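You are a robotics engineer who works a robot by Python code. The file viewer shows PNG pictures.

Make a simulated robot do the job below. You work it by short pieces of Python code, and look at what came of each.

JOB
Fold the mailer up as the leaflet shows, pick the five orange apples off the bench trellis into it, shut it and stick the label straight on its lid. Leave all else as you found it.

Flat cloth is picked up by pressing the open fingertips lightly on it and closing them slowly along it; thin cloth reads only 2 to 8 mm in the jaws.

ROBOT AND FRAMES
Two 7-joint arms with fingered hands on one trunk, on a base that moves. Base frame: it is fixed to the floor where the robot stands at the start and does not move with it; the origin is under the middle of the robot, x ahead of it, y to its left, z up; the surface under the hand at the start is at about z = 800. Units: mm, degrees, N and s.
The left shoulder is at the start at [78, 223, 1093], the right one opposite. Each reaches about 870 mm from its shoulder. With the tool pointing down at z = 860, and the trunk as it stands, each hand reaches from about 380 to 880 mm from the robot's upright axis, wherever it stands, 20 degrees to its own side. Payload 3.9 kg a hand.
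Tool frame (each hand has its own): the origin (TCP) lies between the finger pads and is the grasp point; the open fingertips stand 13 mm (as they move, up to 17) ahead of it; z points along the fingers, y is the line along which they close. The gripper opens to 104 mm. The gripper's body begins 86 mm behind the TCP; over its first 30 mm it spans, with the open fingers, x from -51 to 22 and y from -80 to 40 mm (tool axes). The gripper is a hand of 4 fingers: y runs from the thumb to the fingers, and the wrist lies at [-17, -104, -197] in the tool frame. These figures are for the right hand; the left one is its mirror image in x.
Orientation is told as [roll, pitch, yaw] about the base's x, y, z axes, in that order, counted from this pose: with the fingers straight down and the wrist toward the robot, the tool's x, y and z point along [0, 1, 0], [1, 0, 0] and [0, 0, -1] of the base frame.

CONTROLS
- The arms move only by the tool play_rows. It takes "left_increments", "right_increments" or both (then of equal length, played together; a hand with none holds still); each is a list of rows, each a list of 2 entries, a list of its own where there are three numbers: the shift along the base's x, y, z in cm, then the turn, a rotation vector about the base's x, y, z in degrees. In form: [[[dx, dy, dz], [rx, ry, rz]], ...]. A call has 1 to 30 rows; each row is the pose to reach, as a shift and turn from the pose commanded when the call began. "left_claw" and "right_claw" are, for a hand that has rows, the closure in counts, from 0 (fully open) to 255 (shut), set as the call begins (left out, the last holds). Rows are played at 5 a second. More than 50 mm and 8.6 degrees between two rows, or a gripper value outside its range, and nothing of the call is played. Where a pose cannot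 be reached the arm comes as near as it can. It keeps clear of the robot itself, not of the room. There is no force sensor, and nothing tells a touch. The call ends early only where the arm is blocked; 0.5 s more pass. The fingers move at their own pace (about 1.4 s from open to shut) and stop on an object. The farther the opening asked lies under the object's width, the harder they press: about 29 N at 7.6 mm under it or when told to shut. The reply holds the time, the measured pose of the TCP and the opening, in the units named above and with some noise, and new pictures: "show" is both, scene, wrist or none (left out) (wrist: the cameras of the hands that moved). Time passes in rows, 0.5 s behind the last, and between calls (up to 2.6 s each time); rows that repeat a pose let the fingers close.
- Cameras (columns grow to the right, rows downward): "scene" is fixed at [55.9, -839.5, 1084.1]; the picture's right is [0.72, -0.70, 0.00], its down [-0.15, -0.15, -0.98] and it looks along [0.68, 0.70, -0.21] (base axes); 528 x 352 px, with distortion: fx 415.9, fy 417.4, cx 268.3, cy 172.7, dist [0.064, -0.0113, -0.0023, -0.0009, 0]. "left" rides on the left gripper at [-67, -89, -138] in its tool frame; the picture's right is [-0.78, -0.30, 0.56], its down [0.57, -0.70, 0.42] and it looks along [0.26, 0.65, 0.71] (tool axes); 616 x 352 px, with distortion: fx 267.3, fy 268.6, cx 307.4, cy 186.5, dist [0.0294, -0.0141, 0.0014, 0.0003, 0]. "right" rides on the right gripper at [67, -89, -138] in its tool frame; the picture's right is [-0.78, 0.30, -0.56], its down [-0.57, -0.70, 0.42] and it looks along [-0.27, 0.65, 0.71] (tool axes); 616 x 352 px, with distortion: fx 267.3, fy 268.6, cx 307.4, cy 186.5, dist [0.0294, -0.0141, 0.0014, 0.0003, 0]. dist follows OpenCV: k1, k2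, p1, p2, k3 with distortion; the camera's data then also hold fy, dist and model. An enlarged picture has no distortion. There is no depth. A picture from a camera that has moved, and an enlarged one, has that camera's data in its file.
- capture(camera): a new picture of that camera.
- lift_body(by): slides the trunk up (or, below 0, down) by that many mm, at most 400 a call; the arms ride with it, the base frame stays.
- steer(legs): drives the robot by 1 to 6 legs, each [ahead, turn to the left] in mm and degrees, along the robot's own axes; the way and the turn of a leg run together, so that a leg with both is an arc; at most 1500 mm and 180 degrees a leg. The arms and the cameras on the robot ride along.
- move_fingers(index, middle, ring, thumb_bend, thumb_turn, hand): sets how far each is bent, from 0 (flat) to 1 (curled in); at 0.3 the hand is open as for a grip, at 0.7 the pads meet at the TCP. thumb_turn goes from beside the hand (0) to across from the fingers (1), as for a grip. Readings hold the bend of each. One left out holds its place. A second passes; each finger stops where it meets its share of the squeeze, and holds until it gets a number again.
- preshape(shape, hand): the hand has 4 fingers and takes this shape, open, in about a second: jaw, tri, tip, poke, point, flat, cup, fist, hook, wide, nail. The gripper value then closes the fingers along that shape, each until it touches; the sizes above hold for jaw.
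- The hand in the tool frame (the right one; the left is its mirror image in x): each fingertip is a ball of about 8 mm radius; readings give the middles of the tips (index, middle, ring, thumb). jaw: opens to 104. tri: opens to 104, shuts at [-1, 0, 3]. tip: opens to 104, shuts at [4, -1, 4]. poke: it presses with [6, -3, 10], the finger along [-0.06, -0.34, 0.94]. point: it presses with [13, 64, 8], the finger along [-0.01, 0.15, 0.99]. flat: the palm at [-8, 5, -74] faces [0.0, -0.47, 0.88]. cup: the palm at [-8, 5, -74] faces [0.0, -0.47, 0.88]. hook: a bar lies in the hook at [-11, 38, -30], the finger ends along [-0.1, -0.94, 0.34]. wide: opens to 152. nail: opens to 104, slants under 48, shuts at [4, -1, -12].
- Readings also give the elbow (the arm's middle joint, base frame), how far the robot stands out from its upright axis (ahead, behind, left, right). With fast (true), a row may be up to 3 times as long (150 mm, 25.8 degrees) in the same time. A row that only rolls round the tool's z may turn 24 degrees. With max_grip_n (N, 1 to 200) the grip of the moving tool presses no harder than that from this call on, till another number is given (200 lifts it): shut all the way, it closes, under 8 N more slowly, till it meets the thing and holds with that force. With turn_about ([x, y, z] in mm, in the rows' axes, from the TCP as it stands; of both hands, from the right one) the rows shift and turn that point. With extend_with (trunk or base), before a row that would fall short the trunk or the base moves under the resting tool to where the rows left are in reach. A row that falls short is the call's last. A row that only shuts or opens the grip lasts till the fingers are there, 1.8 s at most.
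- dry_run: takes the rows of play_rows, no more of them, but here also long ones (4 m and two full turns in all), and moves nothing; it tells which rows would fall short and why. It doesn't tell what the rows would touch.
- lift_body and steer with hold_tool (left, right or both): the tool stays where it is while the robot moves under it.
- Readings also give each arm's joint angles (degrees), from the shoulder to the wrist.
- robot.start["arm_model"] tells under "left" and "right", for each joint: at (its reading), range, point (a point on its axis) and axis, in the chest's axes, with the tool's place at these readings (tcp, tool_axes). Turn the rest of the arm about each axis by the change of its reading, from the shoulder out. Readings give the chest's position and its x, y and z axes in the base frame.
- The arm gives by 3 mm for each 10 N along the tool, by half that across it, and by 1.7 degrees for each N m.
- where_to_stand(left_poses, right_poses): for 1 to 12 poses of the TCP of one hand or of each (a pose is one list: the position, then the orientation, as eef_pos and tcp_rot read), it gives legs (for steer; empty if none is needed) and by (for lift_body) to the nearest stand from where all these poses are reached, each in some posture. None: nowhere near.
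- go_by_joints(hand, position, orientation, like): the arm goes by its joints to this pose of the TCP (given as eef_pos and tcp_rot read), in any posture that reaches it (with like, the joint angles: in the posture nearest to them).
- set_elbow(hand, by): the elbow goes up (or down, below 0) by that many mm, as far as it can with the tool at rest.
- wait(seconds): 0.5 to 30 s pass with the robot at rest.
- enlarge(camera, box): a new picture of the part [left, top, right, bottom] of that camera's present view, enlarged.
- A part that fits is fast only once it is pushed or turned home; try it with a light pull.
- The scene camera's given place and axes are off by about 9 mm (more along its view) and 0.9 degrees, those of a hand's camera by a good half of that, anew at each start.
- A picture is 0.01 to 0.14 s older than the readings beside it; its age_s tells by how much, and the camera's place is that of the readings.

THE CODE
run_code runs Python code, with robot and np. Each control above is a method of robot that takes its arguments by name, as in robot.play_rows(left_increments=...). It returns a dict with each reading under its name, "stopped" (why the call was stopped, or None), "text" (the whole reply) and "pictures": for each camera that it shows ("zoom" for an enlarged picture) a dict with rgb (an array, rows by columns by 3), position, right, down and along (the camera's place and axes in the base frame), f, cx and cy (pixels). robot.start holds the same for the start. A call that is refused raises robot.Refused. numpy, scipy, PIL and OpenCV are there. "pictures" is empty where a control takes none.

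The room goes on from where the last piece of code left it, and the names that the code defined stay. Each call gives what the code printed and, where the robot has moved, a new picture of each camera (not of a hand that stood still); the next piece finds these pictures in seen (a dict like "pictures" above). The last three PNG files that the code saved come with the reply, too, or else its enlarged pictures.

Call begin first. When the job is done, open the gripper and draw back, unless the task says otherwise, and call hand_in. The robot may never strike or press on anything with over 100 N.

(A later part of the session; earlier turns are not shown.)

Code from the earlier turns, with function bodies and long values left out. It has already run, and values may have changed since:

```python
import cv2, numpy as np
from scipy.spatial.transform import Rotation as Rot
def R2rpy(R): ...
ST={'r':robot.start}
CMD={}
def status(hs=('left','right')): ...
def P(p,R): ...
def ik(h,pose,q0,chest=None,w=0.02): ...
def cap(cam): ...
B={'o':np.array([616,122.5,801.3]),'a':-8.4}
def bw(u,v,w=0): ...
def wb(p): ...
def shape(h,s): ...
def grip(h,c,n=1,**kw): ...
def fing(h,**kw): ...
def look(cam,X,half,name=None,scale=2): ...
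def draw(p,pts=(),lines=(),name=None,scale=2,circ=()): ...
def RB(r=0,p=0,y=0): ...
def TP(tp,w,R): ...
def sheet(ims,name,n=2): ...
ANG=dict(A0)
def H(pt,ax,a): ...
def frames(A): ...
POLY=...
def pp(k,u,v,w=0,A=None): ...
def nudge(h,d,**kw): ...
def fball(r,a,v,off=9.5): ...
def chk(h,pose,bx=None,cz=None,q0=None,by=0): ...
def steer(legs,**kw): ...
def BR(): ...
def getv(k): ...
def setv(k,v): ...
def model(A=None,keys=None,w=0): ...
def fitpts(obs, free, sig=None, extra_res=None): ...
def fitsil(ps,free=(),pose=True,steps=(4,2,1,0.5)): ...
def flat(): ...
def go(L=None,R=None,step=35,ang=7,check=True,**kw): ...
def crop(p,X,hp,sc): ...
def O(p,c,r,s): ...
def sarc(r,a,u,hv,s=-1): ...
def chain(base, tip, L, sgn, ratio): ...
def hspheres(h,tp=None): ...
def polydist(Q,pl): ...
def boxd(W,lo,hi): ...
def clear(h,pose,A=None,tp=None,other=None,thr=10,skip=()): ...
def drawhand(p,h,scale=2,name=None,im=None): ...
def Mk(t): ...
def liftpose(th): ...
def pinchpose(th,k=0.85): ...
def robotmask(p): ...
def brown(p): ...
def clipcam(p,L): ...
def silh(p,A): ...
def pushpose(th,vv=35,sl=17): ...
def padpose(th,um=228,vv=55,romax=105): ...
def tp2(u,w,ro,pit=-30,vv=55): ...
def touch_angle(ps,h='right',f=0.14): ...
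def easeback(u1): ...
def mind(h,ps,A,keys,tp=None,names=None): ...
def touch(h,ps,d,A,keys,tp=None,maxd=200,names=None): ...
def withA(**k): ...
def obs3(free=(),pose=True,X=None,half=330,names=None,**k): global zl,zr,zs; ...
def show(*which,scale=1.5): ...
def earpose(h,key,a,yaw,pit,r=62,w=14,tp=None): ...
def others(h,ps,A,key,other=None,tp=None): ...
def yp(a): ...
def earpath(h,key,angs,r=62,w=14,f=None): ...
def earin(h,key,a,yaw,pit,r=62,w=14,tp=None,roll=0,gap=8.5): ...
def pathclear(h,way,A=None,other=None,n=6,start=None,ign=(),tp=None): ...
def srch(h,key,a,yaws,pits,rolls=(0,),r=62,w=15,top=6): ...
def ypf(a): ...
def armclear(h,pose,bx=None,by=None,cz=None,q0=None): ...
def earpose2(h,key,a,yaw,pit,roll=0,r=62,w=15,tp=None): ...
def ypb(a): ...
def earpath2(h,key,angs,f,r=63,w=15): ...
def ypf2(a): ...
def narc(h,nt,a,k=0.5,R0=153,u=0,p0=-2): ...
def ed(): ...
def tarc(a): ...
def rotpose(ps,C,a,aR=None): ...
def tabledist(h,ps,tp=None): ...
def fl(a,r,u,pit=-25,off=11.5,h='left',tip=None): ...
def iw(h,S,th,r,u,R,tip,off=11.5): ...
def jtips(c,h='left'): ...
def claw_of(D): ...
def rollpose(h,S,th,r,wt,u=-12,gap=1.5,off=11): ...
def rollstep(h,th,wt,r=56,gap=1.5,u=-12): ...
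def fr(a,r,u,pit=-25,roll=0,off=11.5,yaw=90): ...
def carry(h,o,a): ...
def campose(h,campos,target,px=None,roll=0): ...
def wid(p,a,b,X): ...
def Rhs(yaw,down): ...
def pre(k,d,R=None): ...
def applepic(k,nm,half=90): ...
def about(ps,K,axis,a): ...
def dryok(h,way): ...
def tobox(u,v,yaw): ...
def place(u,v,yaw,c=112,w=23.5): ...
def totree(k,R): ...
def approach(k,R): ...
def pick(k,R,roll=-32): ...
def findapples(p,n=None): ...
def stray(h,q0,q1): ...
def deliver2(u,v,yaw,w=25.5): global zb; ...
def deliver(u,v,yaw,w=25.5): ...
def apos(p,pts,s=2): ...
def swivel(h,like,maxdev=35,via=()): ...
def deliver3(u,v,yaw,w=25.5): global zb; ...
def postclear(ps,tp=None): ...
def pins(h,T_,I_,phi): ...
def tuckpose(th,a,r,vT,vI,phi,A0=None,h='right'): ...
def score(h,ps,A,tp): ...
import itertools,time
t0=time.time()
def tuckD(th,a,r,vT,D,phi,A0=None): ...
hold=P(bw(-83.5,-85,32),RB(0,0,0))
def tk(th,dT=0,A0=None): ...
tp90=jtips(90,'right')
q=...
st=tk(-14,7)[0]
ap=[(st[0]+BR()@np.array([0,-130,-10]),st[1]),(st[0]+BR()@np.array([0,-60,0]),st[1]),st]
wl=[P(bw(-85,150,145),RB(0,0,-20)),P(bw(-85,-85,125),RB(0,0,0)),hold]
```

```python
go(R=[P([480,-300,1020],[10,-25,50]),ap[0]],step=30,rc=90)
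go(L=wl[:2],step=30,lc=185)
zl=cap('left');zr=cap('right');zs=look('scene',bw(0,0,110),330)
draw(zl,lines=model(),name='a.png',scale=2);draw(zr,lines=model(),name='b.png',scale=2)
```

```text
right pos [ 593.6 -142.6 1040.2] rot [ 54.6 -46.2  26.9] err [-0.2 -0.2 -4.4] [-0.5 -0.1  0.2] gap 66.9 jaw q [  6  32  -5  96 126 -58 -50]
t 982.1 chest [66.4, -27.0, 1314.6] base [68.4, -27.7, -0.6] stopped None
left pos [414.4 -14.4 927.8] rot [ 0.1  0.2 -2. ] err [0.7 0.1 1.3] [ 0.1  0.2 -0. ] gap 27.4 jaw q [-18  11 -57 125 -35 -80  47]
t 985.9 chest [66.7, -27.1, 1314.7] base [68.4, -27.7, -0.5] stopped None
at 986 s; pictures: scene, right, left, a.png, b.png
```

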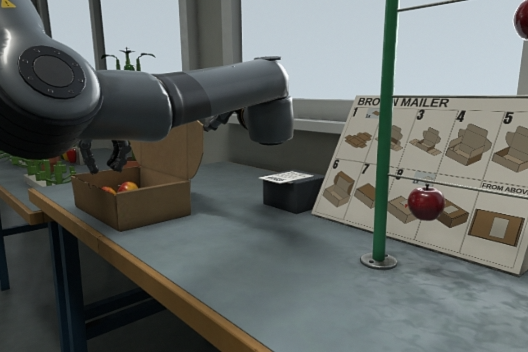

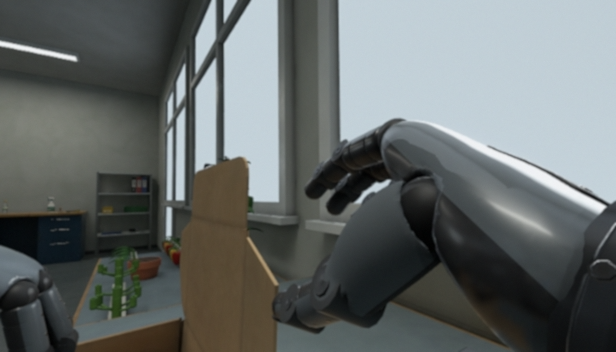

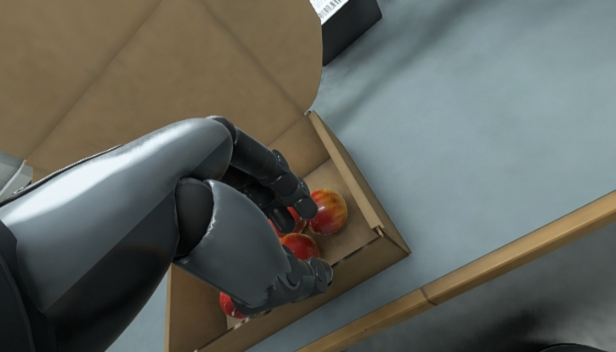

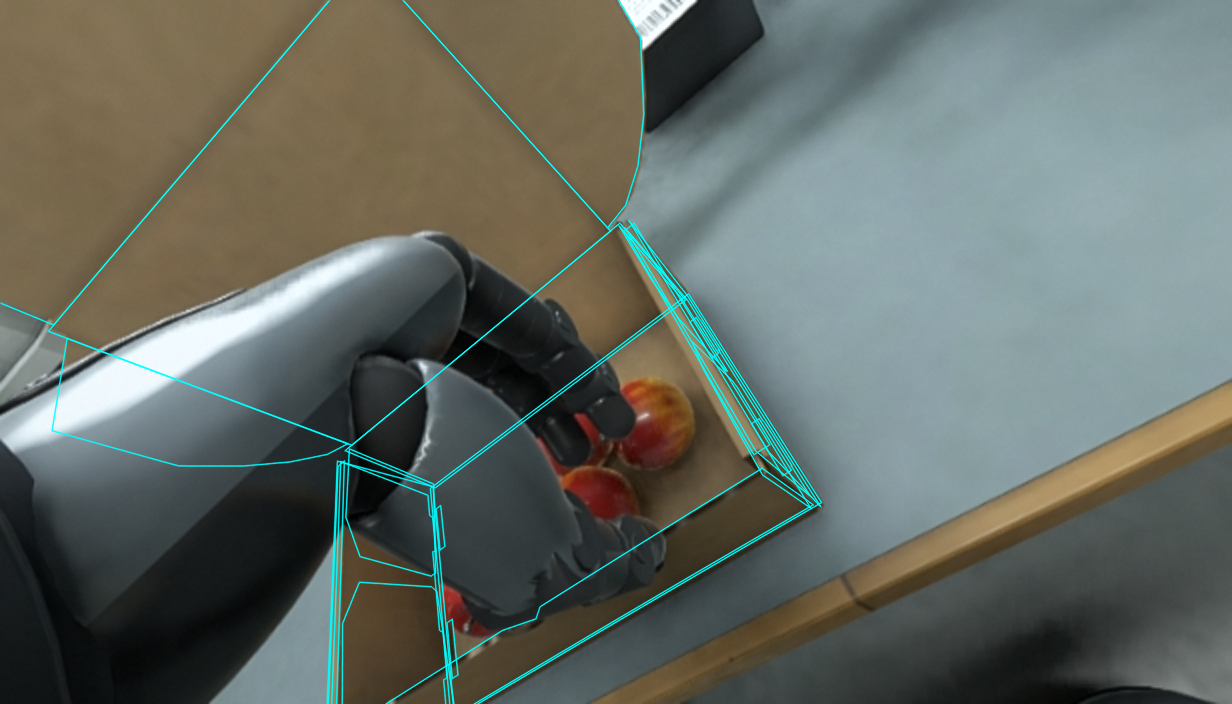

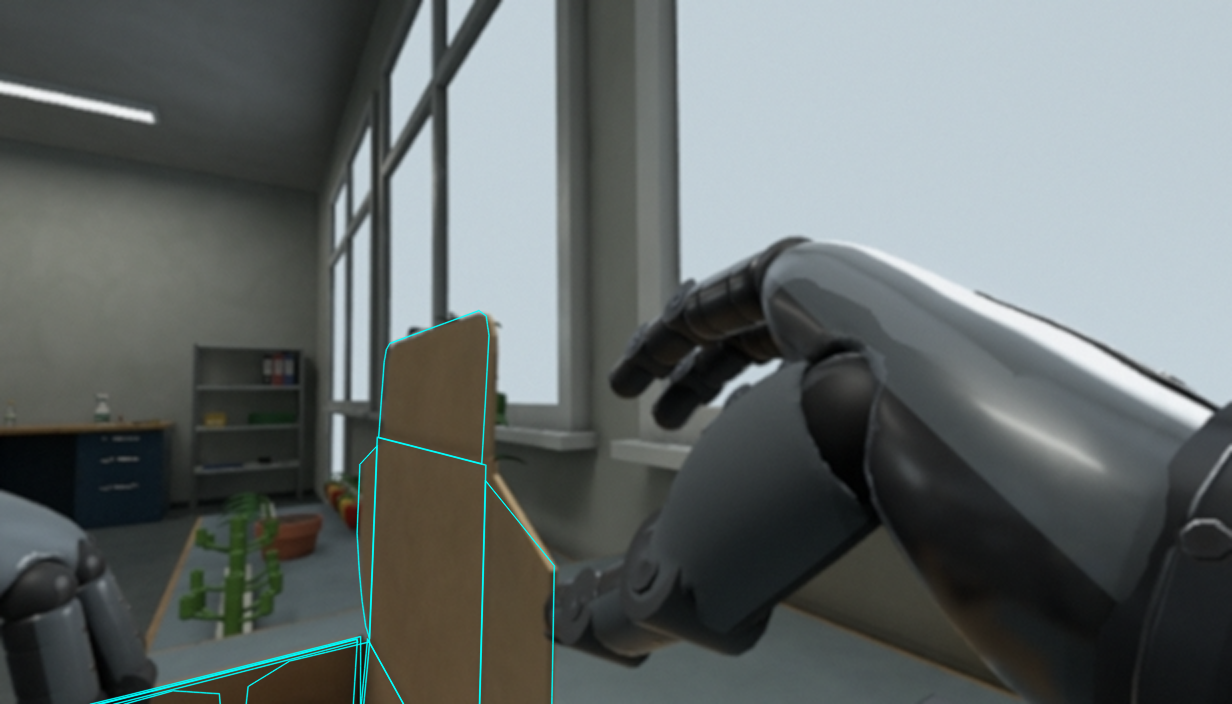

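```python
go(L=hold,step=18);grip('left',255,3,max_grip_n=200)
status(('left',))
zl=cap('left');zr=cap('right')
ANG.update(Tk=1,Lid=2)
fitsil([zr,zl],['Lid','Tk','DR'],pose=False)
draw(zr,lines=model(),name='a.png',scale=2)
st=tk(ANG['Tk']-14,7)[0]
go(R=[(st[0]+BR()@np.array([0,-60,0]),st[1]),st],step=15)
zr=cap('right');draw(zr,lines=model(),name='b.png',scale=2)
```

```text
left pos [417.3 -13.5 832.5] rot [ 0.   0.1 -2. ] err [ 2.1  1.  -1. ] [0.  0.1 0. ] gap 27.4 jaw q [-18  14 -55 110 -36 -65  56]
t 988.0 chest [67.8, -28.0, 1314.6] base [68.4, -27.7, -0.5] stopped None
left 255 [[-6.9, 4.9, 4.0], [10.9, 5.8, 3.3], [30.4, 5.3, 1.3], [0.2, -7.4, 2.7]] [0.71, 0.71, 0.71, 0.69, 1.0] 0.0 {}
left pos [417.3 -13.7 832.4] rot [ 0.1  0.  -2.2] err [ 2.1  0.8 -1.1] [ 0.1 -0.  -0.2] gap 0.0 jaw q [-18  14 -55 110 -36 -65  56]
t 989.9 chest [67.8, -28.2, 1314.6] base [68.4, -27.7, -0.6] stopped None
{'Lid': 2.0, 'Tk': -2.0, 'DR': -2.0}
right pos [ 600.1  -14.6 1053. ] rot [ 57.3 -44.6  24.9] err [-2.2 -1.7 -0.8] [ 0.1 -0.3  0.4] gap 66.9 jaw q [ 11  26 -19 101 115 -42 -43]
t 992.2 chest [67.9, -27.9, 1314.6] base [68.4, -27.7, -0.5] stopped None
at 992 s; pictures: scene, right, left, a.png, b.png
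```

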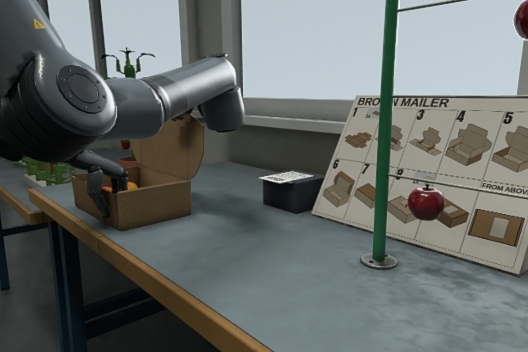

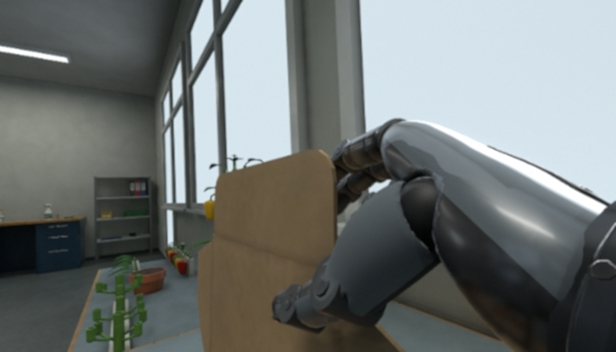

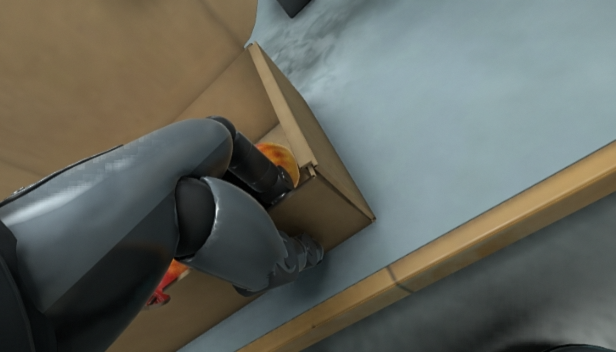

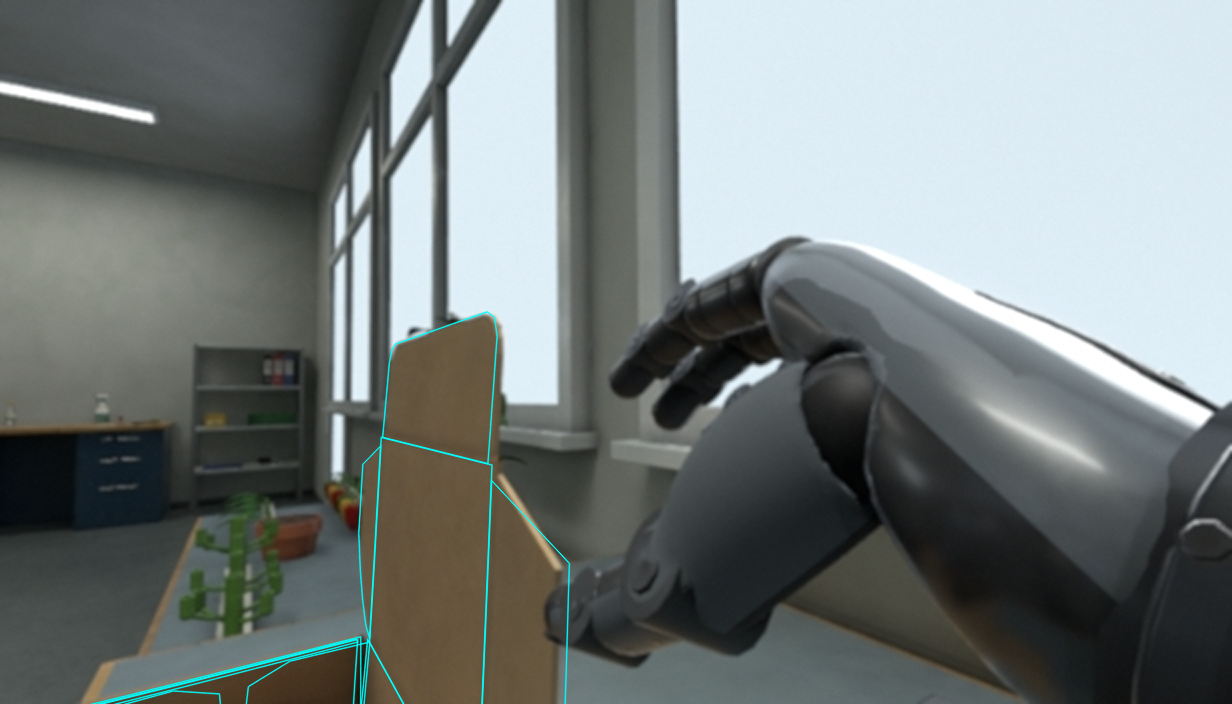

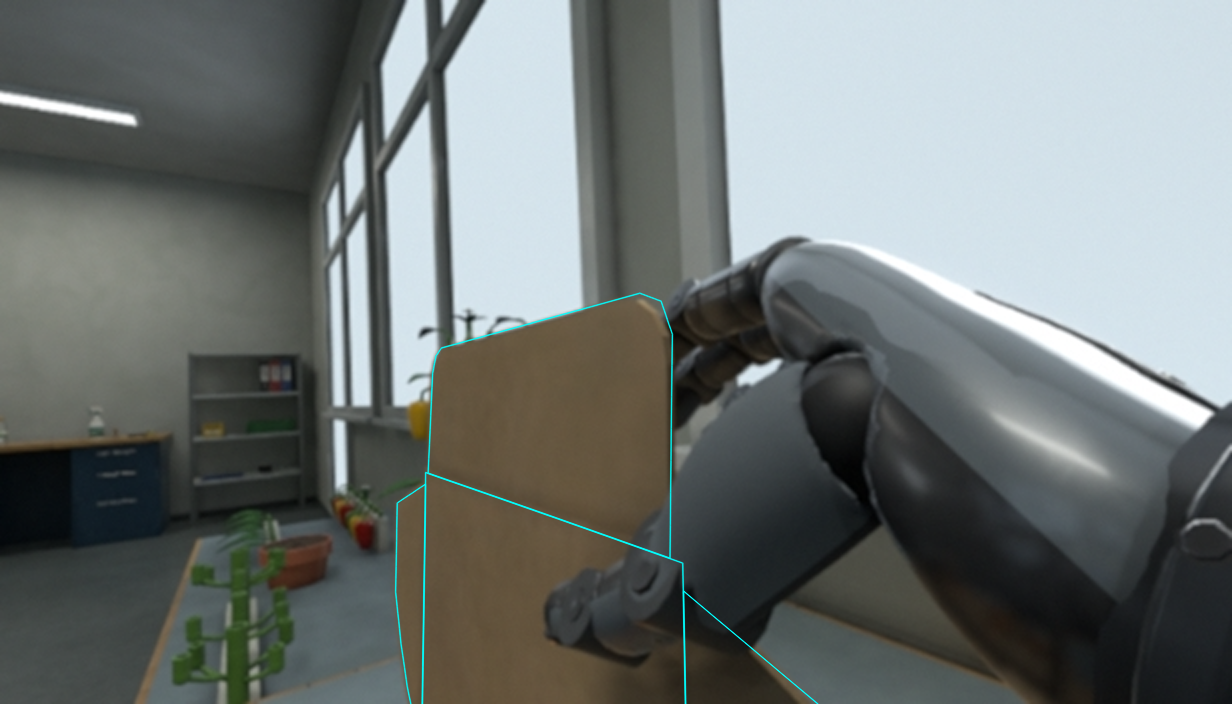

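```python
A0=dict(ANG)
go(R=[tk(t,A0=A0)[0] for t in (-8,0,8,16,24,32,39,45)],step=10,ang=5)
ANG['Tk']=42;print(ST['r']['right_fingertips'])
zr=cap('right');zl=cap('left');i1=draw(zr,lines=model(),scale=1);i2=draw(zl,lines=model(),scale=1)
go(R=[tk(t,A0=A0)[0] for t in (52,60,68,75,83,90)],step=10,ang=5)
ANG['Tk']=87;print(ST['r']['right_fingertips'])
zr=cap('right');zl=cap('left');i3=draw(zr,lines=model(),scale=1);i4=draw(zl,lines=model(),scale=1)
sheet([i1,i2,i3,i4],'a.png')
```

```text
right pos [ 575.3   -3.1 1056.2] rot [-34.9 -57.  100.2] err [ 0.  -0.6  0.2] [-0.1  0.7  0. ] gap 66.3 jaw q [  4  22 -16 111 109 -48 -93]
t 996.1 chest [66.6, -26.0, 1314.5] base [68.4, -27.7, -0.5] stopped None
[[9.9, 39.5, 4.3], [-11.1, 40.7, 3.8], [-33.5, 41.0, -0.4], [0.3, -41.6, 2.8]]
right pos [ 559.9    2.8 1037.8] rot [-79.8 -35.2 124.1] err [ 0.7 -1.2  3.2] [ 0.  -0.1 -0.1] gap 65.3 jaw q [  -6   12  -15  112  107  -52 -139]
t 999.0 chest [66.3, -25.9, 1314.5] base [68.4, -27.7, -0.5] stopped None
[[11.0, 41.9, 3.7], [-11.1, 40.7, 3.8], [-33.5, 41.0, -0.4], [1.3, -40.5, 3.3]]
at 999 s; pictures: scene, right, a.png
```

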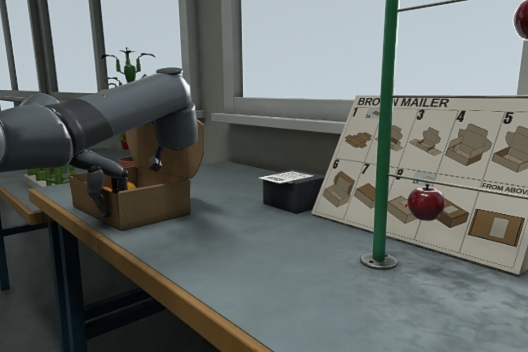

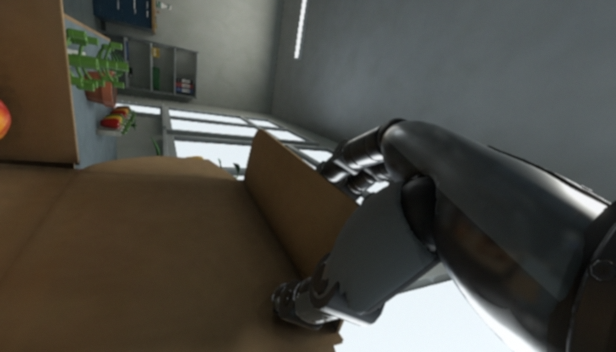

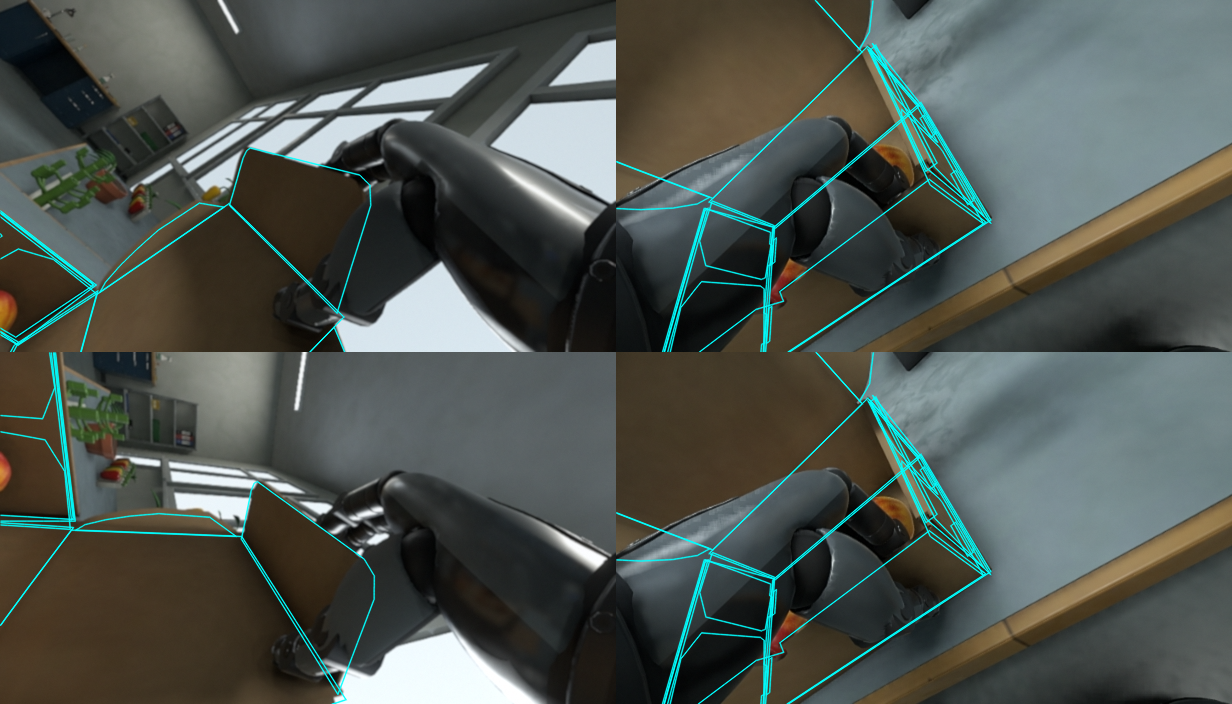

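```python
go(R=[tk(t,A0=A0)[0] for t in (97,104,110,115)],step=10,ang=5)
ANG['Tk']=112
zr=cap('right');fitsil([zr],['Tk'],pose=False);i1=draw(zr,lines=model(),scale=1)
go(R=[tk(t,dT=d,A0=A0)[0] for t,d in ((105,0),(92,1),(80,2),(68,4),(58,5))],step=12,ang=6)
ANG['Tk']=75
zr=cap('right');fitsil([zr],['Tk','Lid'],pose=False);i2=draw(zr,lines=model(),scale=1)
sheet([i1,i2],'a.png')
```

```text
right pos [ 558.3    6.6 1020.1] rot [-92.3 -22.9 122. ] err [ 1.  -2.1  2.1] [ 0.1 -0.1 -0.3] gap 68.7 jaw q [ -10    9  -17  110  109  -50 -165]
t 1000.8 chest [66.4, -26.1, 1315.0] base [68.4, -27.7, -0.6] stopped None
{'Tk': 112.0}
right pos [ 566.7    0.2 1050. ] rot [-46.7 -51.5 106.6] err [-0.3 -0.1 -1.2] [-0.3 -0.1  0.1] gap 66.3 jaw q [   2   24  -20  115  108  -42 -101]
t 1003.9 chest [66.7, -25.9, 1314.9] base [68.4, -27.7, -0.5] stopped None
{'Tk': 75.0, 'Lid': 2.0}
at 1004 s; pictures: scene, right, a.png
```

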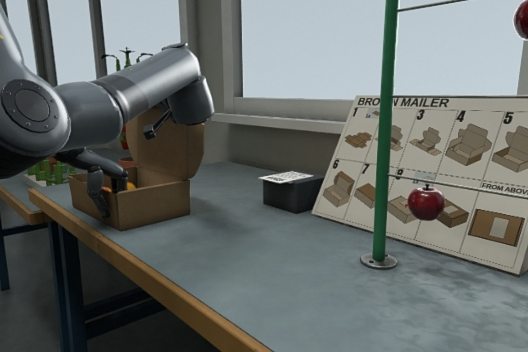

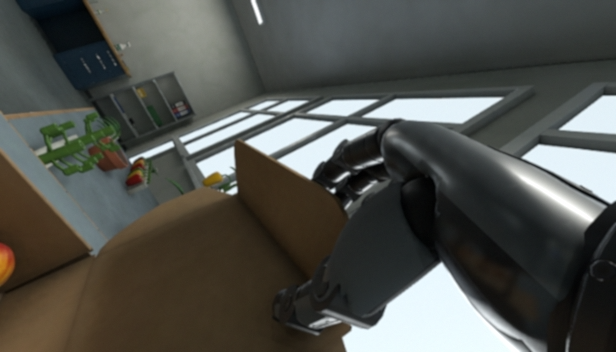

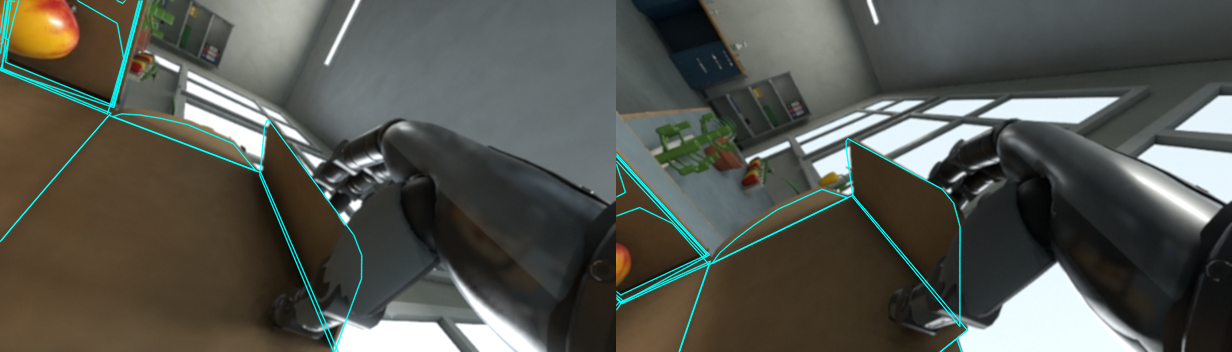

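```python
pathclear('right',[(CMD['right'][0]+BR()@np.array([-3,-130,0]),CMD['right'][1])])
nudge('right',[-3,-130,0],step=20)
go(R=P(bw(60,-300,190),RB(0,-50,90)),step=30)
shape('right','point');fing('right',index=0.3)
tpr=np.array(ST['r']['right_fingertips'][0])
def dpose(h,th,yaw,pit,rho=52,ub=238,defl=12,A0=None,roll=0):
    s=1 if h=='left' else -1;k='DL' if h=='left' else 'DR'
    A=dict(A0 or ANG);A[k]=th;A['Lid']=A['Lid']+defl*np.cos(np.radians(th))*np.clip(th/25,0,1)
    tp=np.array(ST['r'][h+'_fingertips'][0])
    return TP(tp,bw(*pp(k,ub,s*(115+rho),-11.5,A)),RB(roll,pit,-s*yaw)),A
for th in (-12,10,30,60,90,110,125):
    out=[]
    for yaw,pit in itertools.product(range(50,131,10),(-30,-45,-60)):
        ps_,A=dpose('right',th,yaw,pit)
        c=clear('right',ps_,A,other=CMD['left'],thr=30);c={k:(v+10 if k=='DR:index' else v) for k,v in c.items() if k!='DR:indextip'}
        k=min(c,key=c.get);out.append((c[k],yaw,pit,k))
    out.sort(reverse=True);print(th,out[:8])
```

```text
-> [  65. -195.  250.] {'Lid:thumbtip': 6, 'DR:thumbtip': 6}
right pos [ 558.5 -129.5 1051.7] rot [-46.7 -51.3 106.6] err [-1.  -0.   0.5] [-0.5 -0.2  0.1] gap 66.3 jaw q [  -5   31   -2  113  122  -58 -106]
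t 1005.9 chest [66.8, -25.9, 1314.8] base [68.4, -27.7, -0.6] stopped None
right pos [ 551.6 -235.4  989.8] rot [ -0.2 -49.9  88.6] err [ 0.5 -1.  -1.7] [-0.1 -0.1  0.4] gap 66.3 jaw q [ 11  42  -5  82 129 -87 -88]
t 1007.3 chest [67.0, -26.2, 1314.7] base [68.4, -27.7, -0.5] stopped None
right point [[12.8, 66.0, -1.6], [-11.3, -7.0, -49.5], [-29.7, -9.2, -58.1], [20.3, 32.1, -27.8]] [0.27, 0.96, 0.97, 0.97, 0.83] 0.0
right [[12.0, 56.0, 3.6], [-11.0, -7.1, -55.6], [-29.8, -9.9, -60.4], [19.4, 31.9, -25.9]] [0.34, 1.0, 1.0, 1.0, 0.87] {}
-12 [(14, 130, -45, 'DR:index'), (13, 120, -60, 'DR:index'), (12, 120, -45, 'DR:index'), (11, 130, -30, 'DR:index'), (10, 120, -30, 'DR:index'), (10, 110, -60, 'DR:index'), (9, 110, -30, 'DR:index'), (9, 110, -45, 'DR:index')]
10 [(20, 120, -60, 'DR:index'), (19, 130, -45, 'DR:index'), (17, 120, -45, 'DR:index'), (17, 110, -60, 'DR:index'), (15, 130, -30, 'DR:index'), (15, 110, -45, 'DR:index'), (15, 100, -60, 'DR:index'), (14, 120, -30, 'DR:index')]
30 [(24, 120, -60, 'DR:index'), (23, 110, -60, 'DR:index'), (22, 130, -45, 'DR:index'), (21, 120, -45, 'DR:index'), (21, 100, -60, 'DR:index'), (20, 110, -45, 'DR:index'), (18, 130, -30, 'DR:index'), (18, 100, -45, 'DR:index')]
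60 [(25, 120, -60, 'DR:index'), (25, 110, -60, 'DR:index'), (24, 100, -60, 'DR:index'), (23, 90, -60, 'DR:index'), (21, 130, -45, 'DR:index'), (21, 120, -45, 'DR:index'), (21, 110, -45, 'DR:index'), (21, 100, -45, 'DR:index')]
90 [(25, 100, -60, 'DR:index'), (25, 90, -60, 'DR:index'), (25, 80, -60, 'DR:index'), (24, 110, -60, 'DR:index'), (24, 70, -60, 'DR:index'), (23, 120, -60, 'DR:index'), (23, 60, -60, 'DR:index'), (21, 100, -45, 'DR:index')]
110 [(25, 80, -60, 'DR:index'), (25, 70, -60, 'DR:index'), (25, 60, -60, 'DR:index'), (24, 90, -60, 'DR:index'), (24, 50, -60, 'DR:index'), (22, 100, -60, 'DR:ring'), (21, 90, -45, 'DR:index'), (21, 80, -45, 'DR:index')]
125 [(26, 60, -60, 'DR:index'), (26, 50, -60, 'DR:index'), (25, 80, -60, 'DR:index'), (25, 70, -60, 'DR:index'), (22, 70, -45, 'DR:index'), (22, 60, -45, 'DR:index'), (22, 50, -45, 'DR:index'), (21, 80, -45, 'DR:index')]
at 1010 s; pictures: scene, right
```

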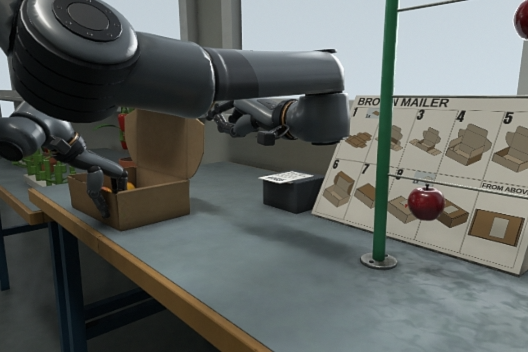

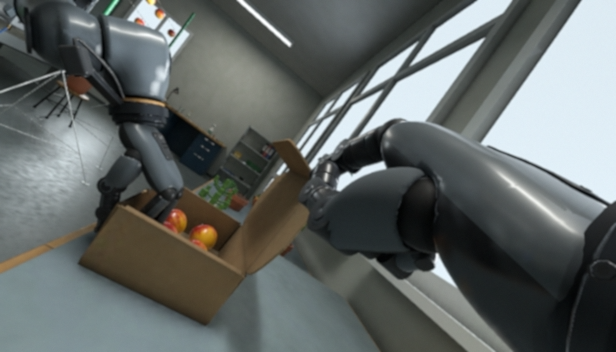

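```python
import inspect
print(ANG, B)
status()
```

```text
{'F': 85.25, 'Bk': 85.5, 'Lid': 2.0, 'Tk': 75.0, 'DL': 0, 'DR': -2.0, 'EFL': 90, 'EFR': 89, 'EBL': 90, 'EBR': 89, 'SL': 86, 'SR': 88, 'TL': 92, 'TR': 91, 'IL': 94, 'IR': 91} {'o': array([501.6,  67.5, 801.5]), 'a': -2.0, 'p': 0.0, 'r': 0.0}
left pos [415.9 -12.4 832.4] rot [-0.2  0.1 -2. ] err [ 0.7  2.1 -1.1] [-0.2  0.1  0. ] gap 0.0 jaw q [-18  14 -55 110 -36 -65  56]
right pos [ 551.5 -235.1  989.9] rot [ -0.3 -49.8  88.6] err [ 0.4 -0.7 -1.6] [-0.2 -0.2  0.4] gap 24.5 fingers q [ 11  42  -5  83 129 -87 -88]
t 1010.2 chest [66.9, -25.9, 1314.7] base [68.4, -27.7, -0.5] stopped None
at 1010 s; pictures: none, as the robot has not moved
```

```python
obs3(pose=False)
show('s','l','r')
print(POLY)
```

```text
{'floor': [(-81, 126), (81, 126), (81, -126), (-81, -126)], 'F': [(-81, 122), (-159, 122), (-159, 11), (-149, 0), (-159, -11), (-159, -122), (-81, -122)], 'Bk': [(81, 122), (159, 122), (159, -122), (81, -122)], 'Lid': [(159, 115), (318, 115), (318, -115), (159, -115)], 'Tk': [(318, 110), (378, 110), (388, 105), (392, 95), (392, -95), (388, -105), (378, -110), (318, -110)], 'EBL': [(84, 122), (84, 197), (88, 200), (142, 200), (154, 176), (157, 122)], 'EFL': [(-84, 122), (-84, 197), (-88, 200), (-142, 200), (-154, 176), (-157, 122)], 'DL': [(162, 115), (166, 131), (180, 149), (200, 166), (229, 183), (290, 183), (311, 115)], 'SL': [(-82, 126), (-82, 204), (82, 204), (82, 126)], 'TL': [(-79, 204), (-79, 211), (79, 211), (79, 204)], 'IL': [(-79, 211), (-76, 287), (-58, 287), (-57, 290), (-29, 290), (-28, 287), (28, 287), (29, 290), (57, 290), (58, 287), (76, 287), (79, 211)], 'EBR': [(84, -122), (84, -197), (88, -200), (142, -200), (154, -176), (157, -122)], 'EFR': [(-84, -122), (-84, -197), (-88, -200), (-142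, -200), (-154, -176), (-157, -122)], 'DR': [(162, -115), (166, -131), (180, -149), (200, -166), (229, -183), (290, -183), (311, -115)], 'SR': [(-82, -126), (-82, -204), (82, -204), (82, -126)], 'TR': [(-79, -204), (-79, -211), (79, -211), (79, -204)], 'IR': [(-79, -211), (-76, -287), (-58, -287), (-57, -290), (-29, -290), (-28, -287), (28, -287), (29, -290), (57, -290), (58, -287), (76, -287), (79, -211)]}
at 1010 s; pictures: a.png, b.png, c.png
```

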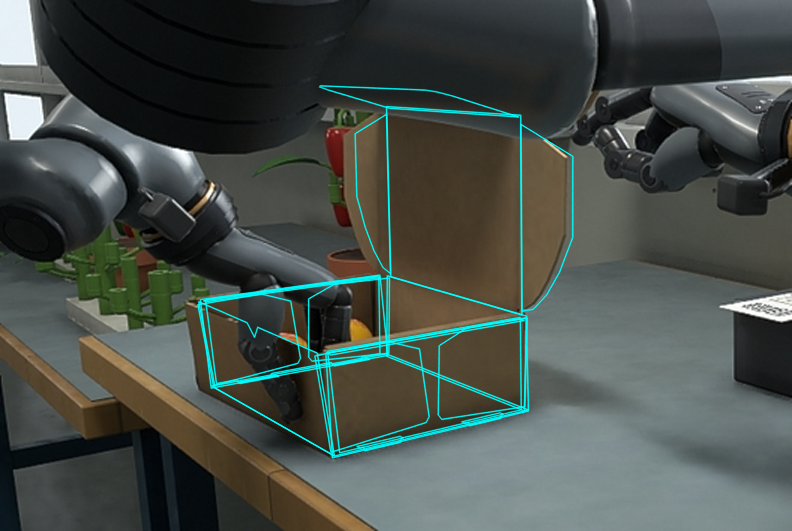

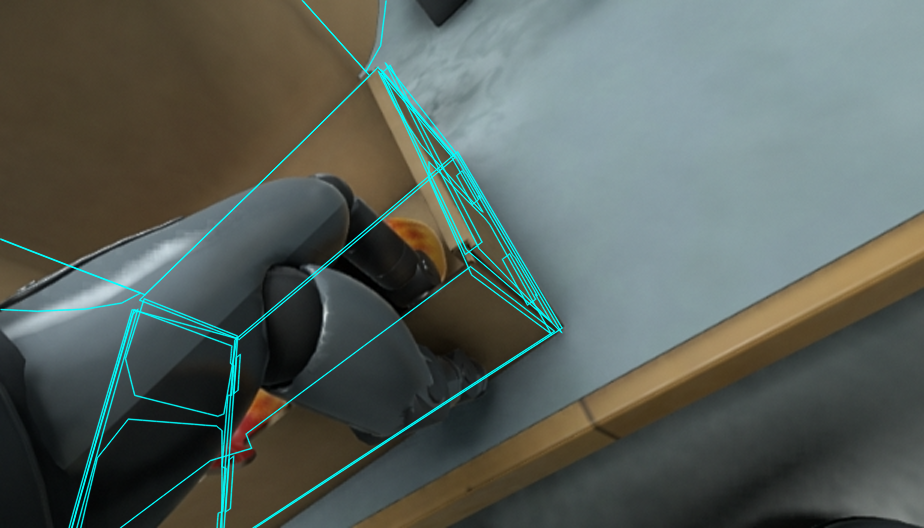

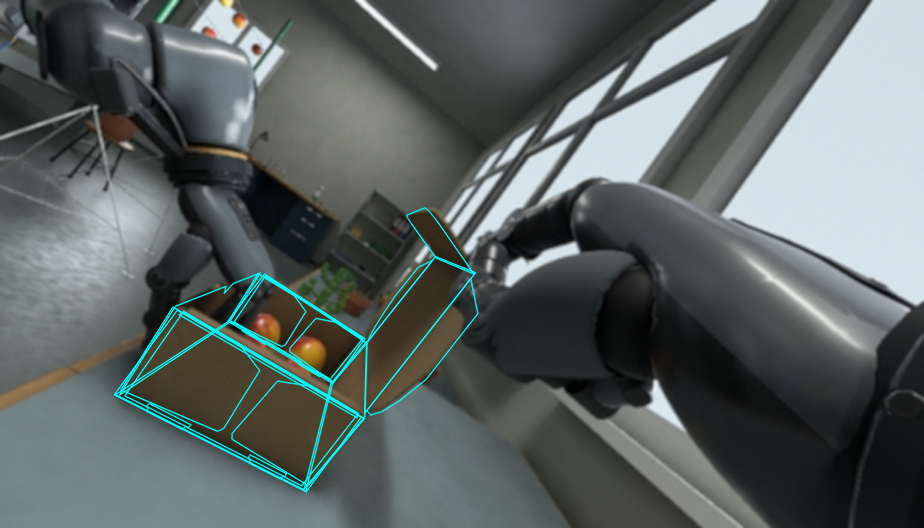

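```python
Bs=dict(B);B['o']=B['o'].copy()
z=look('scene',bw(0,0,70),260,'a.png',2)
draw(z,lines=model(),name='b.png',scale=2)
```

```text
at 1010 s; pictures: a.png, b.png
```

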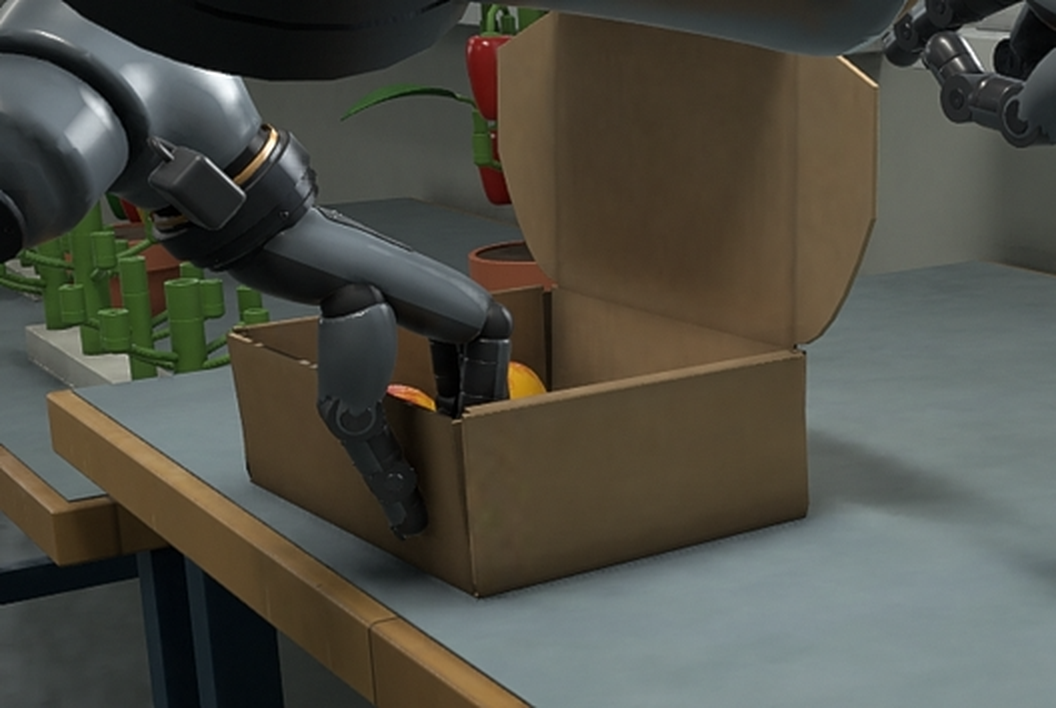

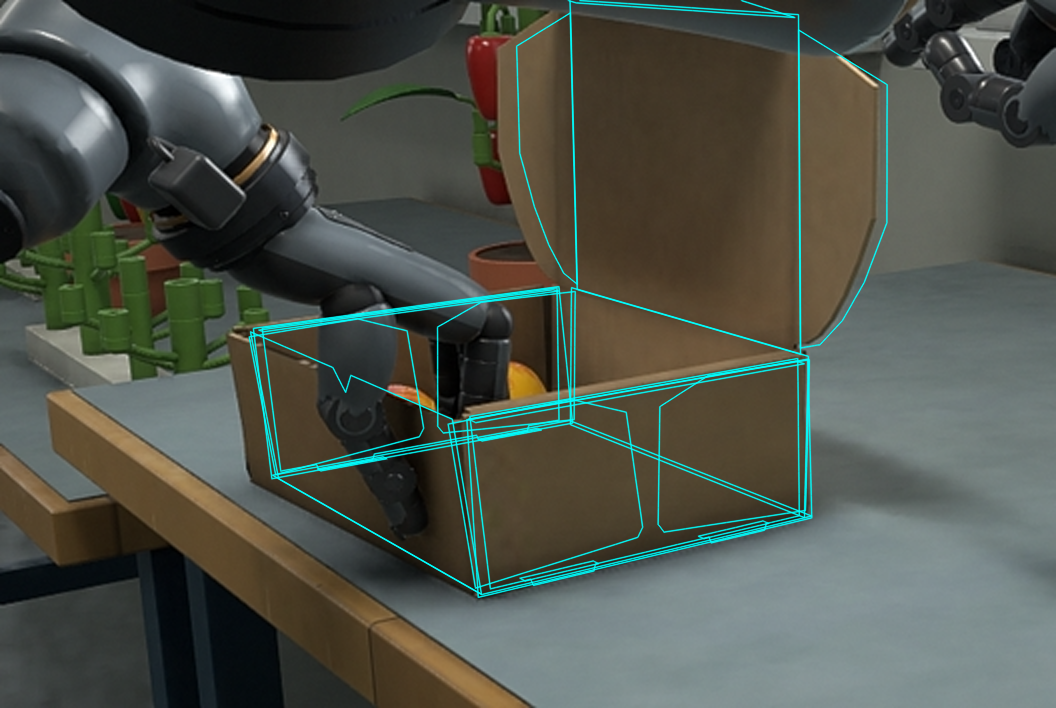

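```python
obs=[(z,'floor',-82,-127,479,597,2,-2.5),(z,'floor',82,-127,808,517,2,-2.5),(z,'floor',-82,127,250,480,2,-2.5),
(z,'F',-159,122,229,335,2,-1.5),(z,'F',-159,-122,458,421,2,-1.5),(z,'Lid',159,115,556,290,2),(z,'Lid',159,-115,797,345,2),
(z,'DR',290,-183,878,87,2),(z,'DR',229,-183,877,220,2),(z,'DL',290,183,499,45,2),(z,'DL',229,183,500,155,2)]
fitpts(obs,['x','y','a','F','Bk','Lid','DR','DL'])
draw(z,lines=model(),name='a.png',scale=2)
draw(zl,lines=model(),name='b.png',scale=1.5);draw(zr,lines=model(),name='c.png',scale=1.5)
```

```text
{'x': 497.5, 'y': 72.3, 'a': 0.7, 'F': 86.6, 'Bk': 83.8, 'Lid': 2.8, 'DR': 3.4, 'DL': -1.9} res [ 2.   1.  -0.4 -0.5 -0.7  1.6  0.5 -0.6 -1.1 -1.5  0.6 -0.6 -0.5  2.5  0.1 -2.  -0.2 -0.2 -0.3  0.7  0.2 -1.1]
at 1010 s; pictures: a.png, b.png, c.png
```

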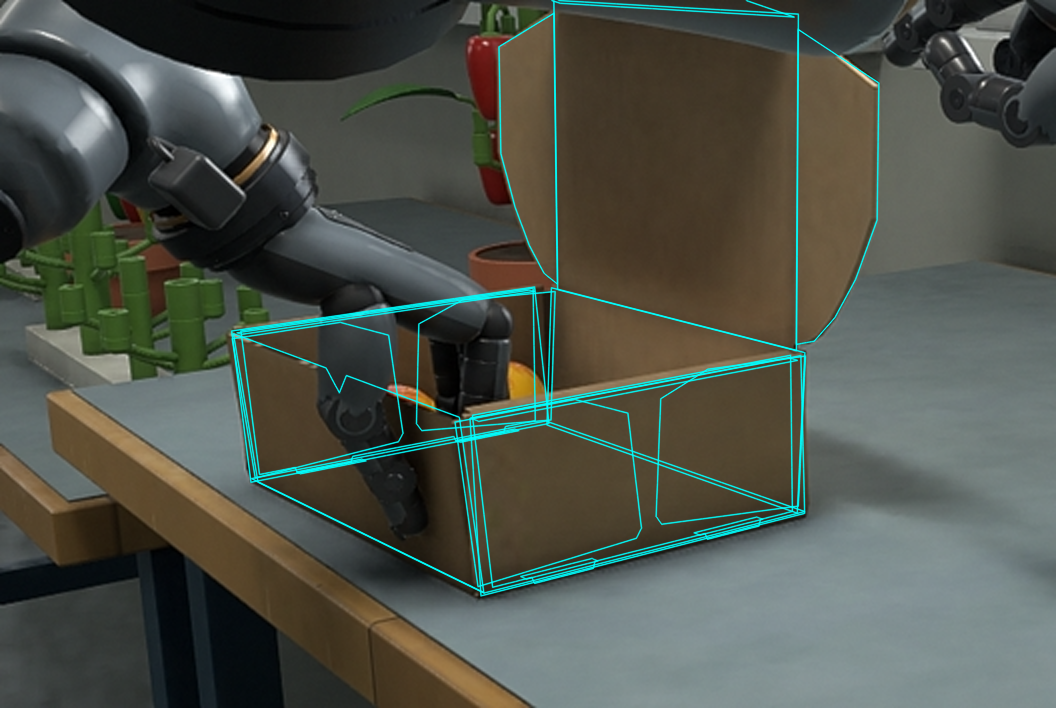

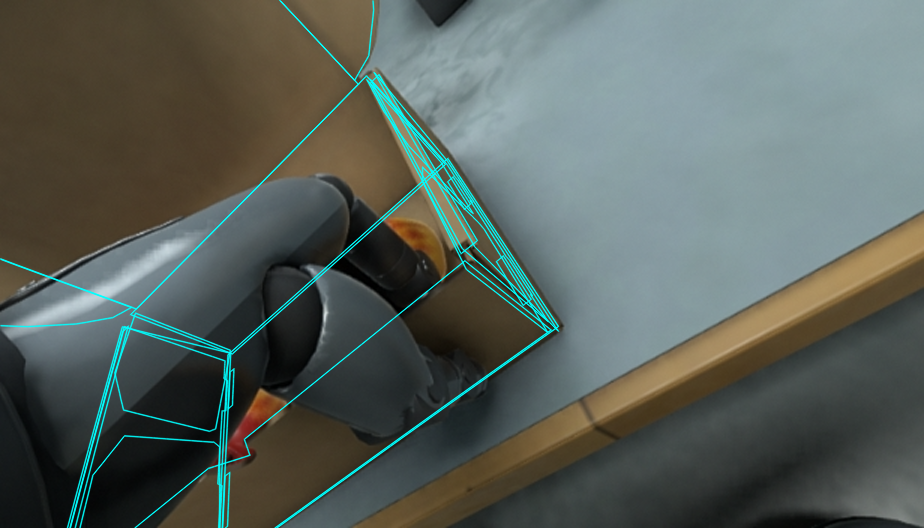

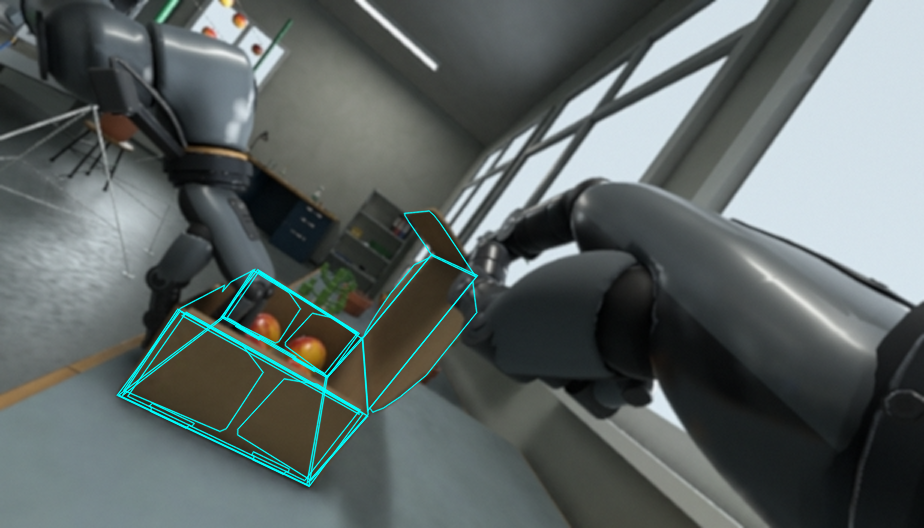

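```python
fitsil([z,zl,zr],['Lid','DR'],pose=True)
seq=[(-14,112,-50),(0,112,-50),(15,110,-52),(30,106,-55),(45,103,-55),(60,100,-55),(75,95,-55),(90,88,-55),(105,78,-55),(115,72,-55),(124,66,-55)]
oth=CMD['left']
for th,yw,pt in seq:
    ps_,A=dpose('right',th,yw,pt)
    if th<0: A['DR']=ANG['DR']
    print(th,wb(ps_[0]).round(),clear('right',ps_,A,other=oth,thr=14),chk('right',ps_),np.round(armclear('right',ps_)))
```

```text
{'x': 497.0, 'y': 72.8, 'a': 0.8, 'Lid': 2.8, 'DR': 4.9}
-14 [ 142. -194.  113.] {} q [  53.   13.    3.   21.   90. -109. -111.] e 33 5 elbow [ 399. -277. 1173.] wrist [ 699. -314.  990.] [126.  33.]
0 [ 130. -198.  114.] {'DR:index': 3, 'DR:indextip': 0} q [  52.   14.    3.   21.   90. -110. -112.] e 27 4 elbow [ 397. -279. 1171.] wrist [ 695. -318.  986.] [122.  27.]
15 [ 105. -199.  113.] {'DR:index': 8, 'DR:indextip': 0} q [  50.   13.    6.   21.   90. -112. -112.] e 13 2 elbow [ 391. -282. 1162.] wrist [ 681. -323.  966.] [115.  13.]
30 [  84. -195.  109.] {'DR:index': 11, 'DR:indextip': 0} q [  47.   13.    6.   21.   94. -112. -113.] e 2 0 elbow [ 381. -286. 1149.] wrist [ 662. -328.  939.] [108.   2.]
45 [  72. -190.  108.] {'DR:index': 12, 'DR:indextip': 0} q [  35.   21.  -15.   43.  118. -101. -105.] e 0 0 elbow [ 334. -326. 1110.] wrist [ 641. -327.  937.] [108.   0.]
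60 [  64. -182.  109.] {'DR:index': 13, 'DR:indextip': 0} q [  28.   23.  -16.   54.  121.  -95. -102.] e 0 0 elbow [ 306. -341. 1093.] wrist [ 621. -322.  938.] [115.   0.]
75 [  57. -172.  111.] {'DR:index': 13, 'DR:indextip': 0} q [ 22.  24. -16.  65. 122. -88. -99.] e 0 0 elbow [ 274. -353. 1079.] wrist [ 596. -316.  940.] [126.   0.]
90 [  53. -160.  114.] {'DR:index': 14, 'DR:indextip': 0} q [ 15.  25. -16.  75. 122. -78. -97.] e 0 0 elbow [ 239. -362. 1066.] wrist [ 564. -308.  943.] [144.   0.]
105 [  50. -148.  117.] {'DR:indextip': 0} q [  6.  26. -16.  87. 120. -65. -95.] e 0 0 elbow [ 196. -367. 1055.] wrist [ 523. -294.  945.] [174.   0.]
115 [  51. -139.  118.] {'DR:indextip': 0} q [  2.  25. -16.  92. 119. -57. -94.] e 0 0 elbow [ 174. -364. 1050.] wrist [ 501. -282.  947.] [197.   0.]
124 [  52. -131.  119.] {'DR:indextip': 0} q [ -2.  24. -17.  97. 117. -50. -94.] e 0 0 elbow [ 154. -360. 1046.] wrist [ 479. -267.  947.] [221.   0.]
at 1010 s; pictures: none, as the robot has not moved
```

```python
for th in (-12,0,15):
  for yw in (92,98,104):
    for pt in (-35,-45,-55):
        ps_,A=dpose('right',th,yw,pt)
        if th<0: A['DR']=ANG['DR']
        print(th,yw,pt,clear('right',ps_,A,other=oth,thr=14),chk('right',ps_)[:60])
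```

```text
-12 92 -35 {'DR:index': 13} q [ 31.  31. -21.  66. 111. -80. -88.] e 0 0 elbow [ 316. -3
-12 92 -45 {'DR:index': 14} q [ 34.  26. -17.  53. 116. -86. -97.] e 0 0 elbow [ 328. -3
-12 92 -55 {} q [  42.   19.   -8.   28.  114.  -97. -109.] e 0 0 elbow [ 
-12 98 -35 {} q [ 38.  28. -22.  56. 110. -87. -93.] e 0 0 elbow [ 344. -3
-12 98 -45 {} q [  43.   22.  -16.   37.  113.  -95. -104.] e 0 0 elbow [ 
-12 98 -55 {} q [  48.   13.   13.   21.   90. -105. -111.] e 11 2 elbow [
-12 104 -35 {} q [  46.   24.  -22.   42.  109.  -95. -100.] e 0 0 elbow [ 
-12 104 -45 {} q [  52.   15.    2.   21.   91. -104. -110.] e 8 1 elbow [ 
-12 104 -55 {} q [  50.   13.   11.   21.   90. -108. -111.] e 24 4 elbow [
0 92 -35 {'DR:index': -2, 'DR:indextip': -1, 'DR:thumbtip': 12} q [ 29.  32. -21.  70. 111. -80. -87.] e 0 0 elbow [ 305. -3
0 92 -45 {'DR:index': -2, 'DR:indextip': 0, 'DR:thumbtip': 14} q [ 31.  27. -17.  58. 116. -86. -96.] e 0 0 elbow [ 315. -3
0 92 -55 {'DR:index': -2, 'DR:indextip': 0, 'DR:thumbtip': 14} q [  36.   21.  -11.   39.  119.  -95. -106.] e 0 0 elbow [ 
0 98 -35 {'DR:index': -1, 'DR:indextip': 0, 'DR:thumbtip': 14} q [ 35.  29. -22.  61. 111. -87. -92.] e 0 0 elbow [ 332. -3
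0 98 -45 {'DR:index': -1, 'DR:indextip': 0} q [  39.   24.  -17.   45.  115.  -94. -101.] e 0 0 elbow [ 
0 98 -55 {'DR:index': 0, 'DR:indextip': 0} q [  48.   14.   13.   21.   91. -106. -112.] e 6 1 elbow [ 
0 104 -35 {'DR:index': 0, 'DR:indextip': 0} q [ 42.  26. -23.  49. 110. -94. -97.] e 0 0 elbow [ 361. -3
0 104 -45 {'DR:index': 0, 'DR:indextip': 0} q [  52.   15.    0.   21.   93. -105. -110.] e 2 0 elbow [ 
0 104 -55 {'DR:index': 1, 'DR:indextip': 0} q [  49.   13.   11.   21.   90. -109. -111.] e 18 3 elbow [
15 92 -35 {'DR:index': 2, 'DR:indextip': 0} q [ 24.  34. -20.  78. 111. -78. -85.] e 0 0 elbow [ 281. -3
15 92 -45 {'DR:index': 3, 'DR:indextip': 0} q [ 25.  29. -17.  67. 117. -83. -94.] e 0 0 elbow [ 289. -3
15 92 -55 {'DR:index': 4, 'DR:indextip': 0} q [  28.   24.  -13.   52.  121.  -91. -102.] e 0 0 elbow [ 
15 98 -35 {'DR:index': 3, 'DR:indextip': 0} q [ 30.  32. -22.  70. 111. -85. -89.] e 0 0 elbow [ 308. -3
15 98 -45 {'DR:index': 4, 'DR:indextip': 0} q [ 32.  27. -18.  57. 116. -91. -97.] e 0 0 elbow [ 319. -3
15 98 -55 {'DR:index': 5, 'DR:indextip': 0} q [  37.   21.  -12.   38.  118. -100. -106.] e 0 0 elbow [ 
15 104 -35 {'DR:index': 4, 'DR:indextip': 0} q [ 36.  29. -23.  61. 111. -91. -93.] e 0 0 elbow [ 334. -3
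15 104 -45 {'DR:index': 5, 'DR:indextip': 0} q [  39.   24.  -18.   44.  114.  -98. -102.] e 0 0 elbow [ 
15 104 -55 {'DR:index': 7, 'DR:indextip': 0} q [  48.   13.   10.   21.   91. -110. -112.] e 6 1 elbow [
at 1010 s; pictures: none, as the robot has not moved
```

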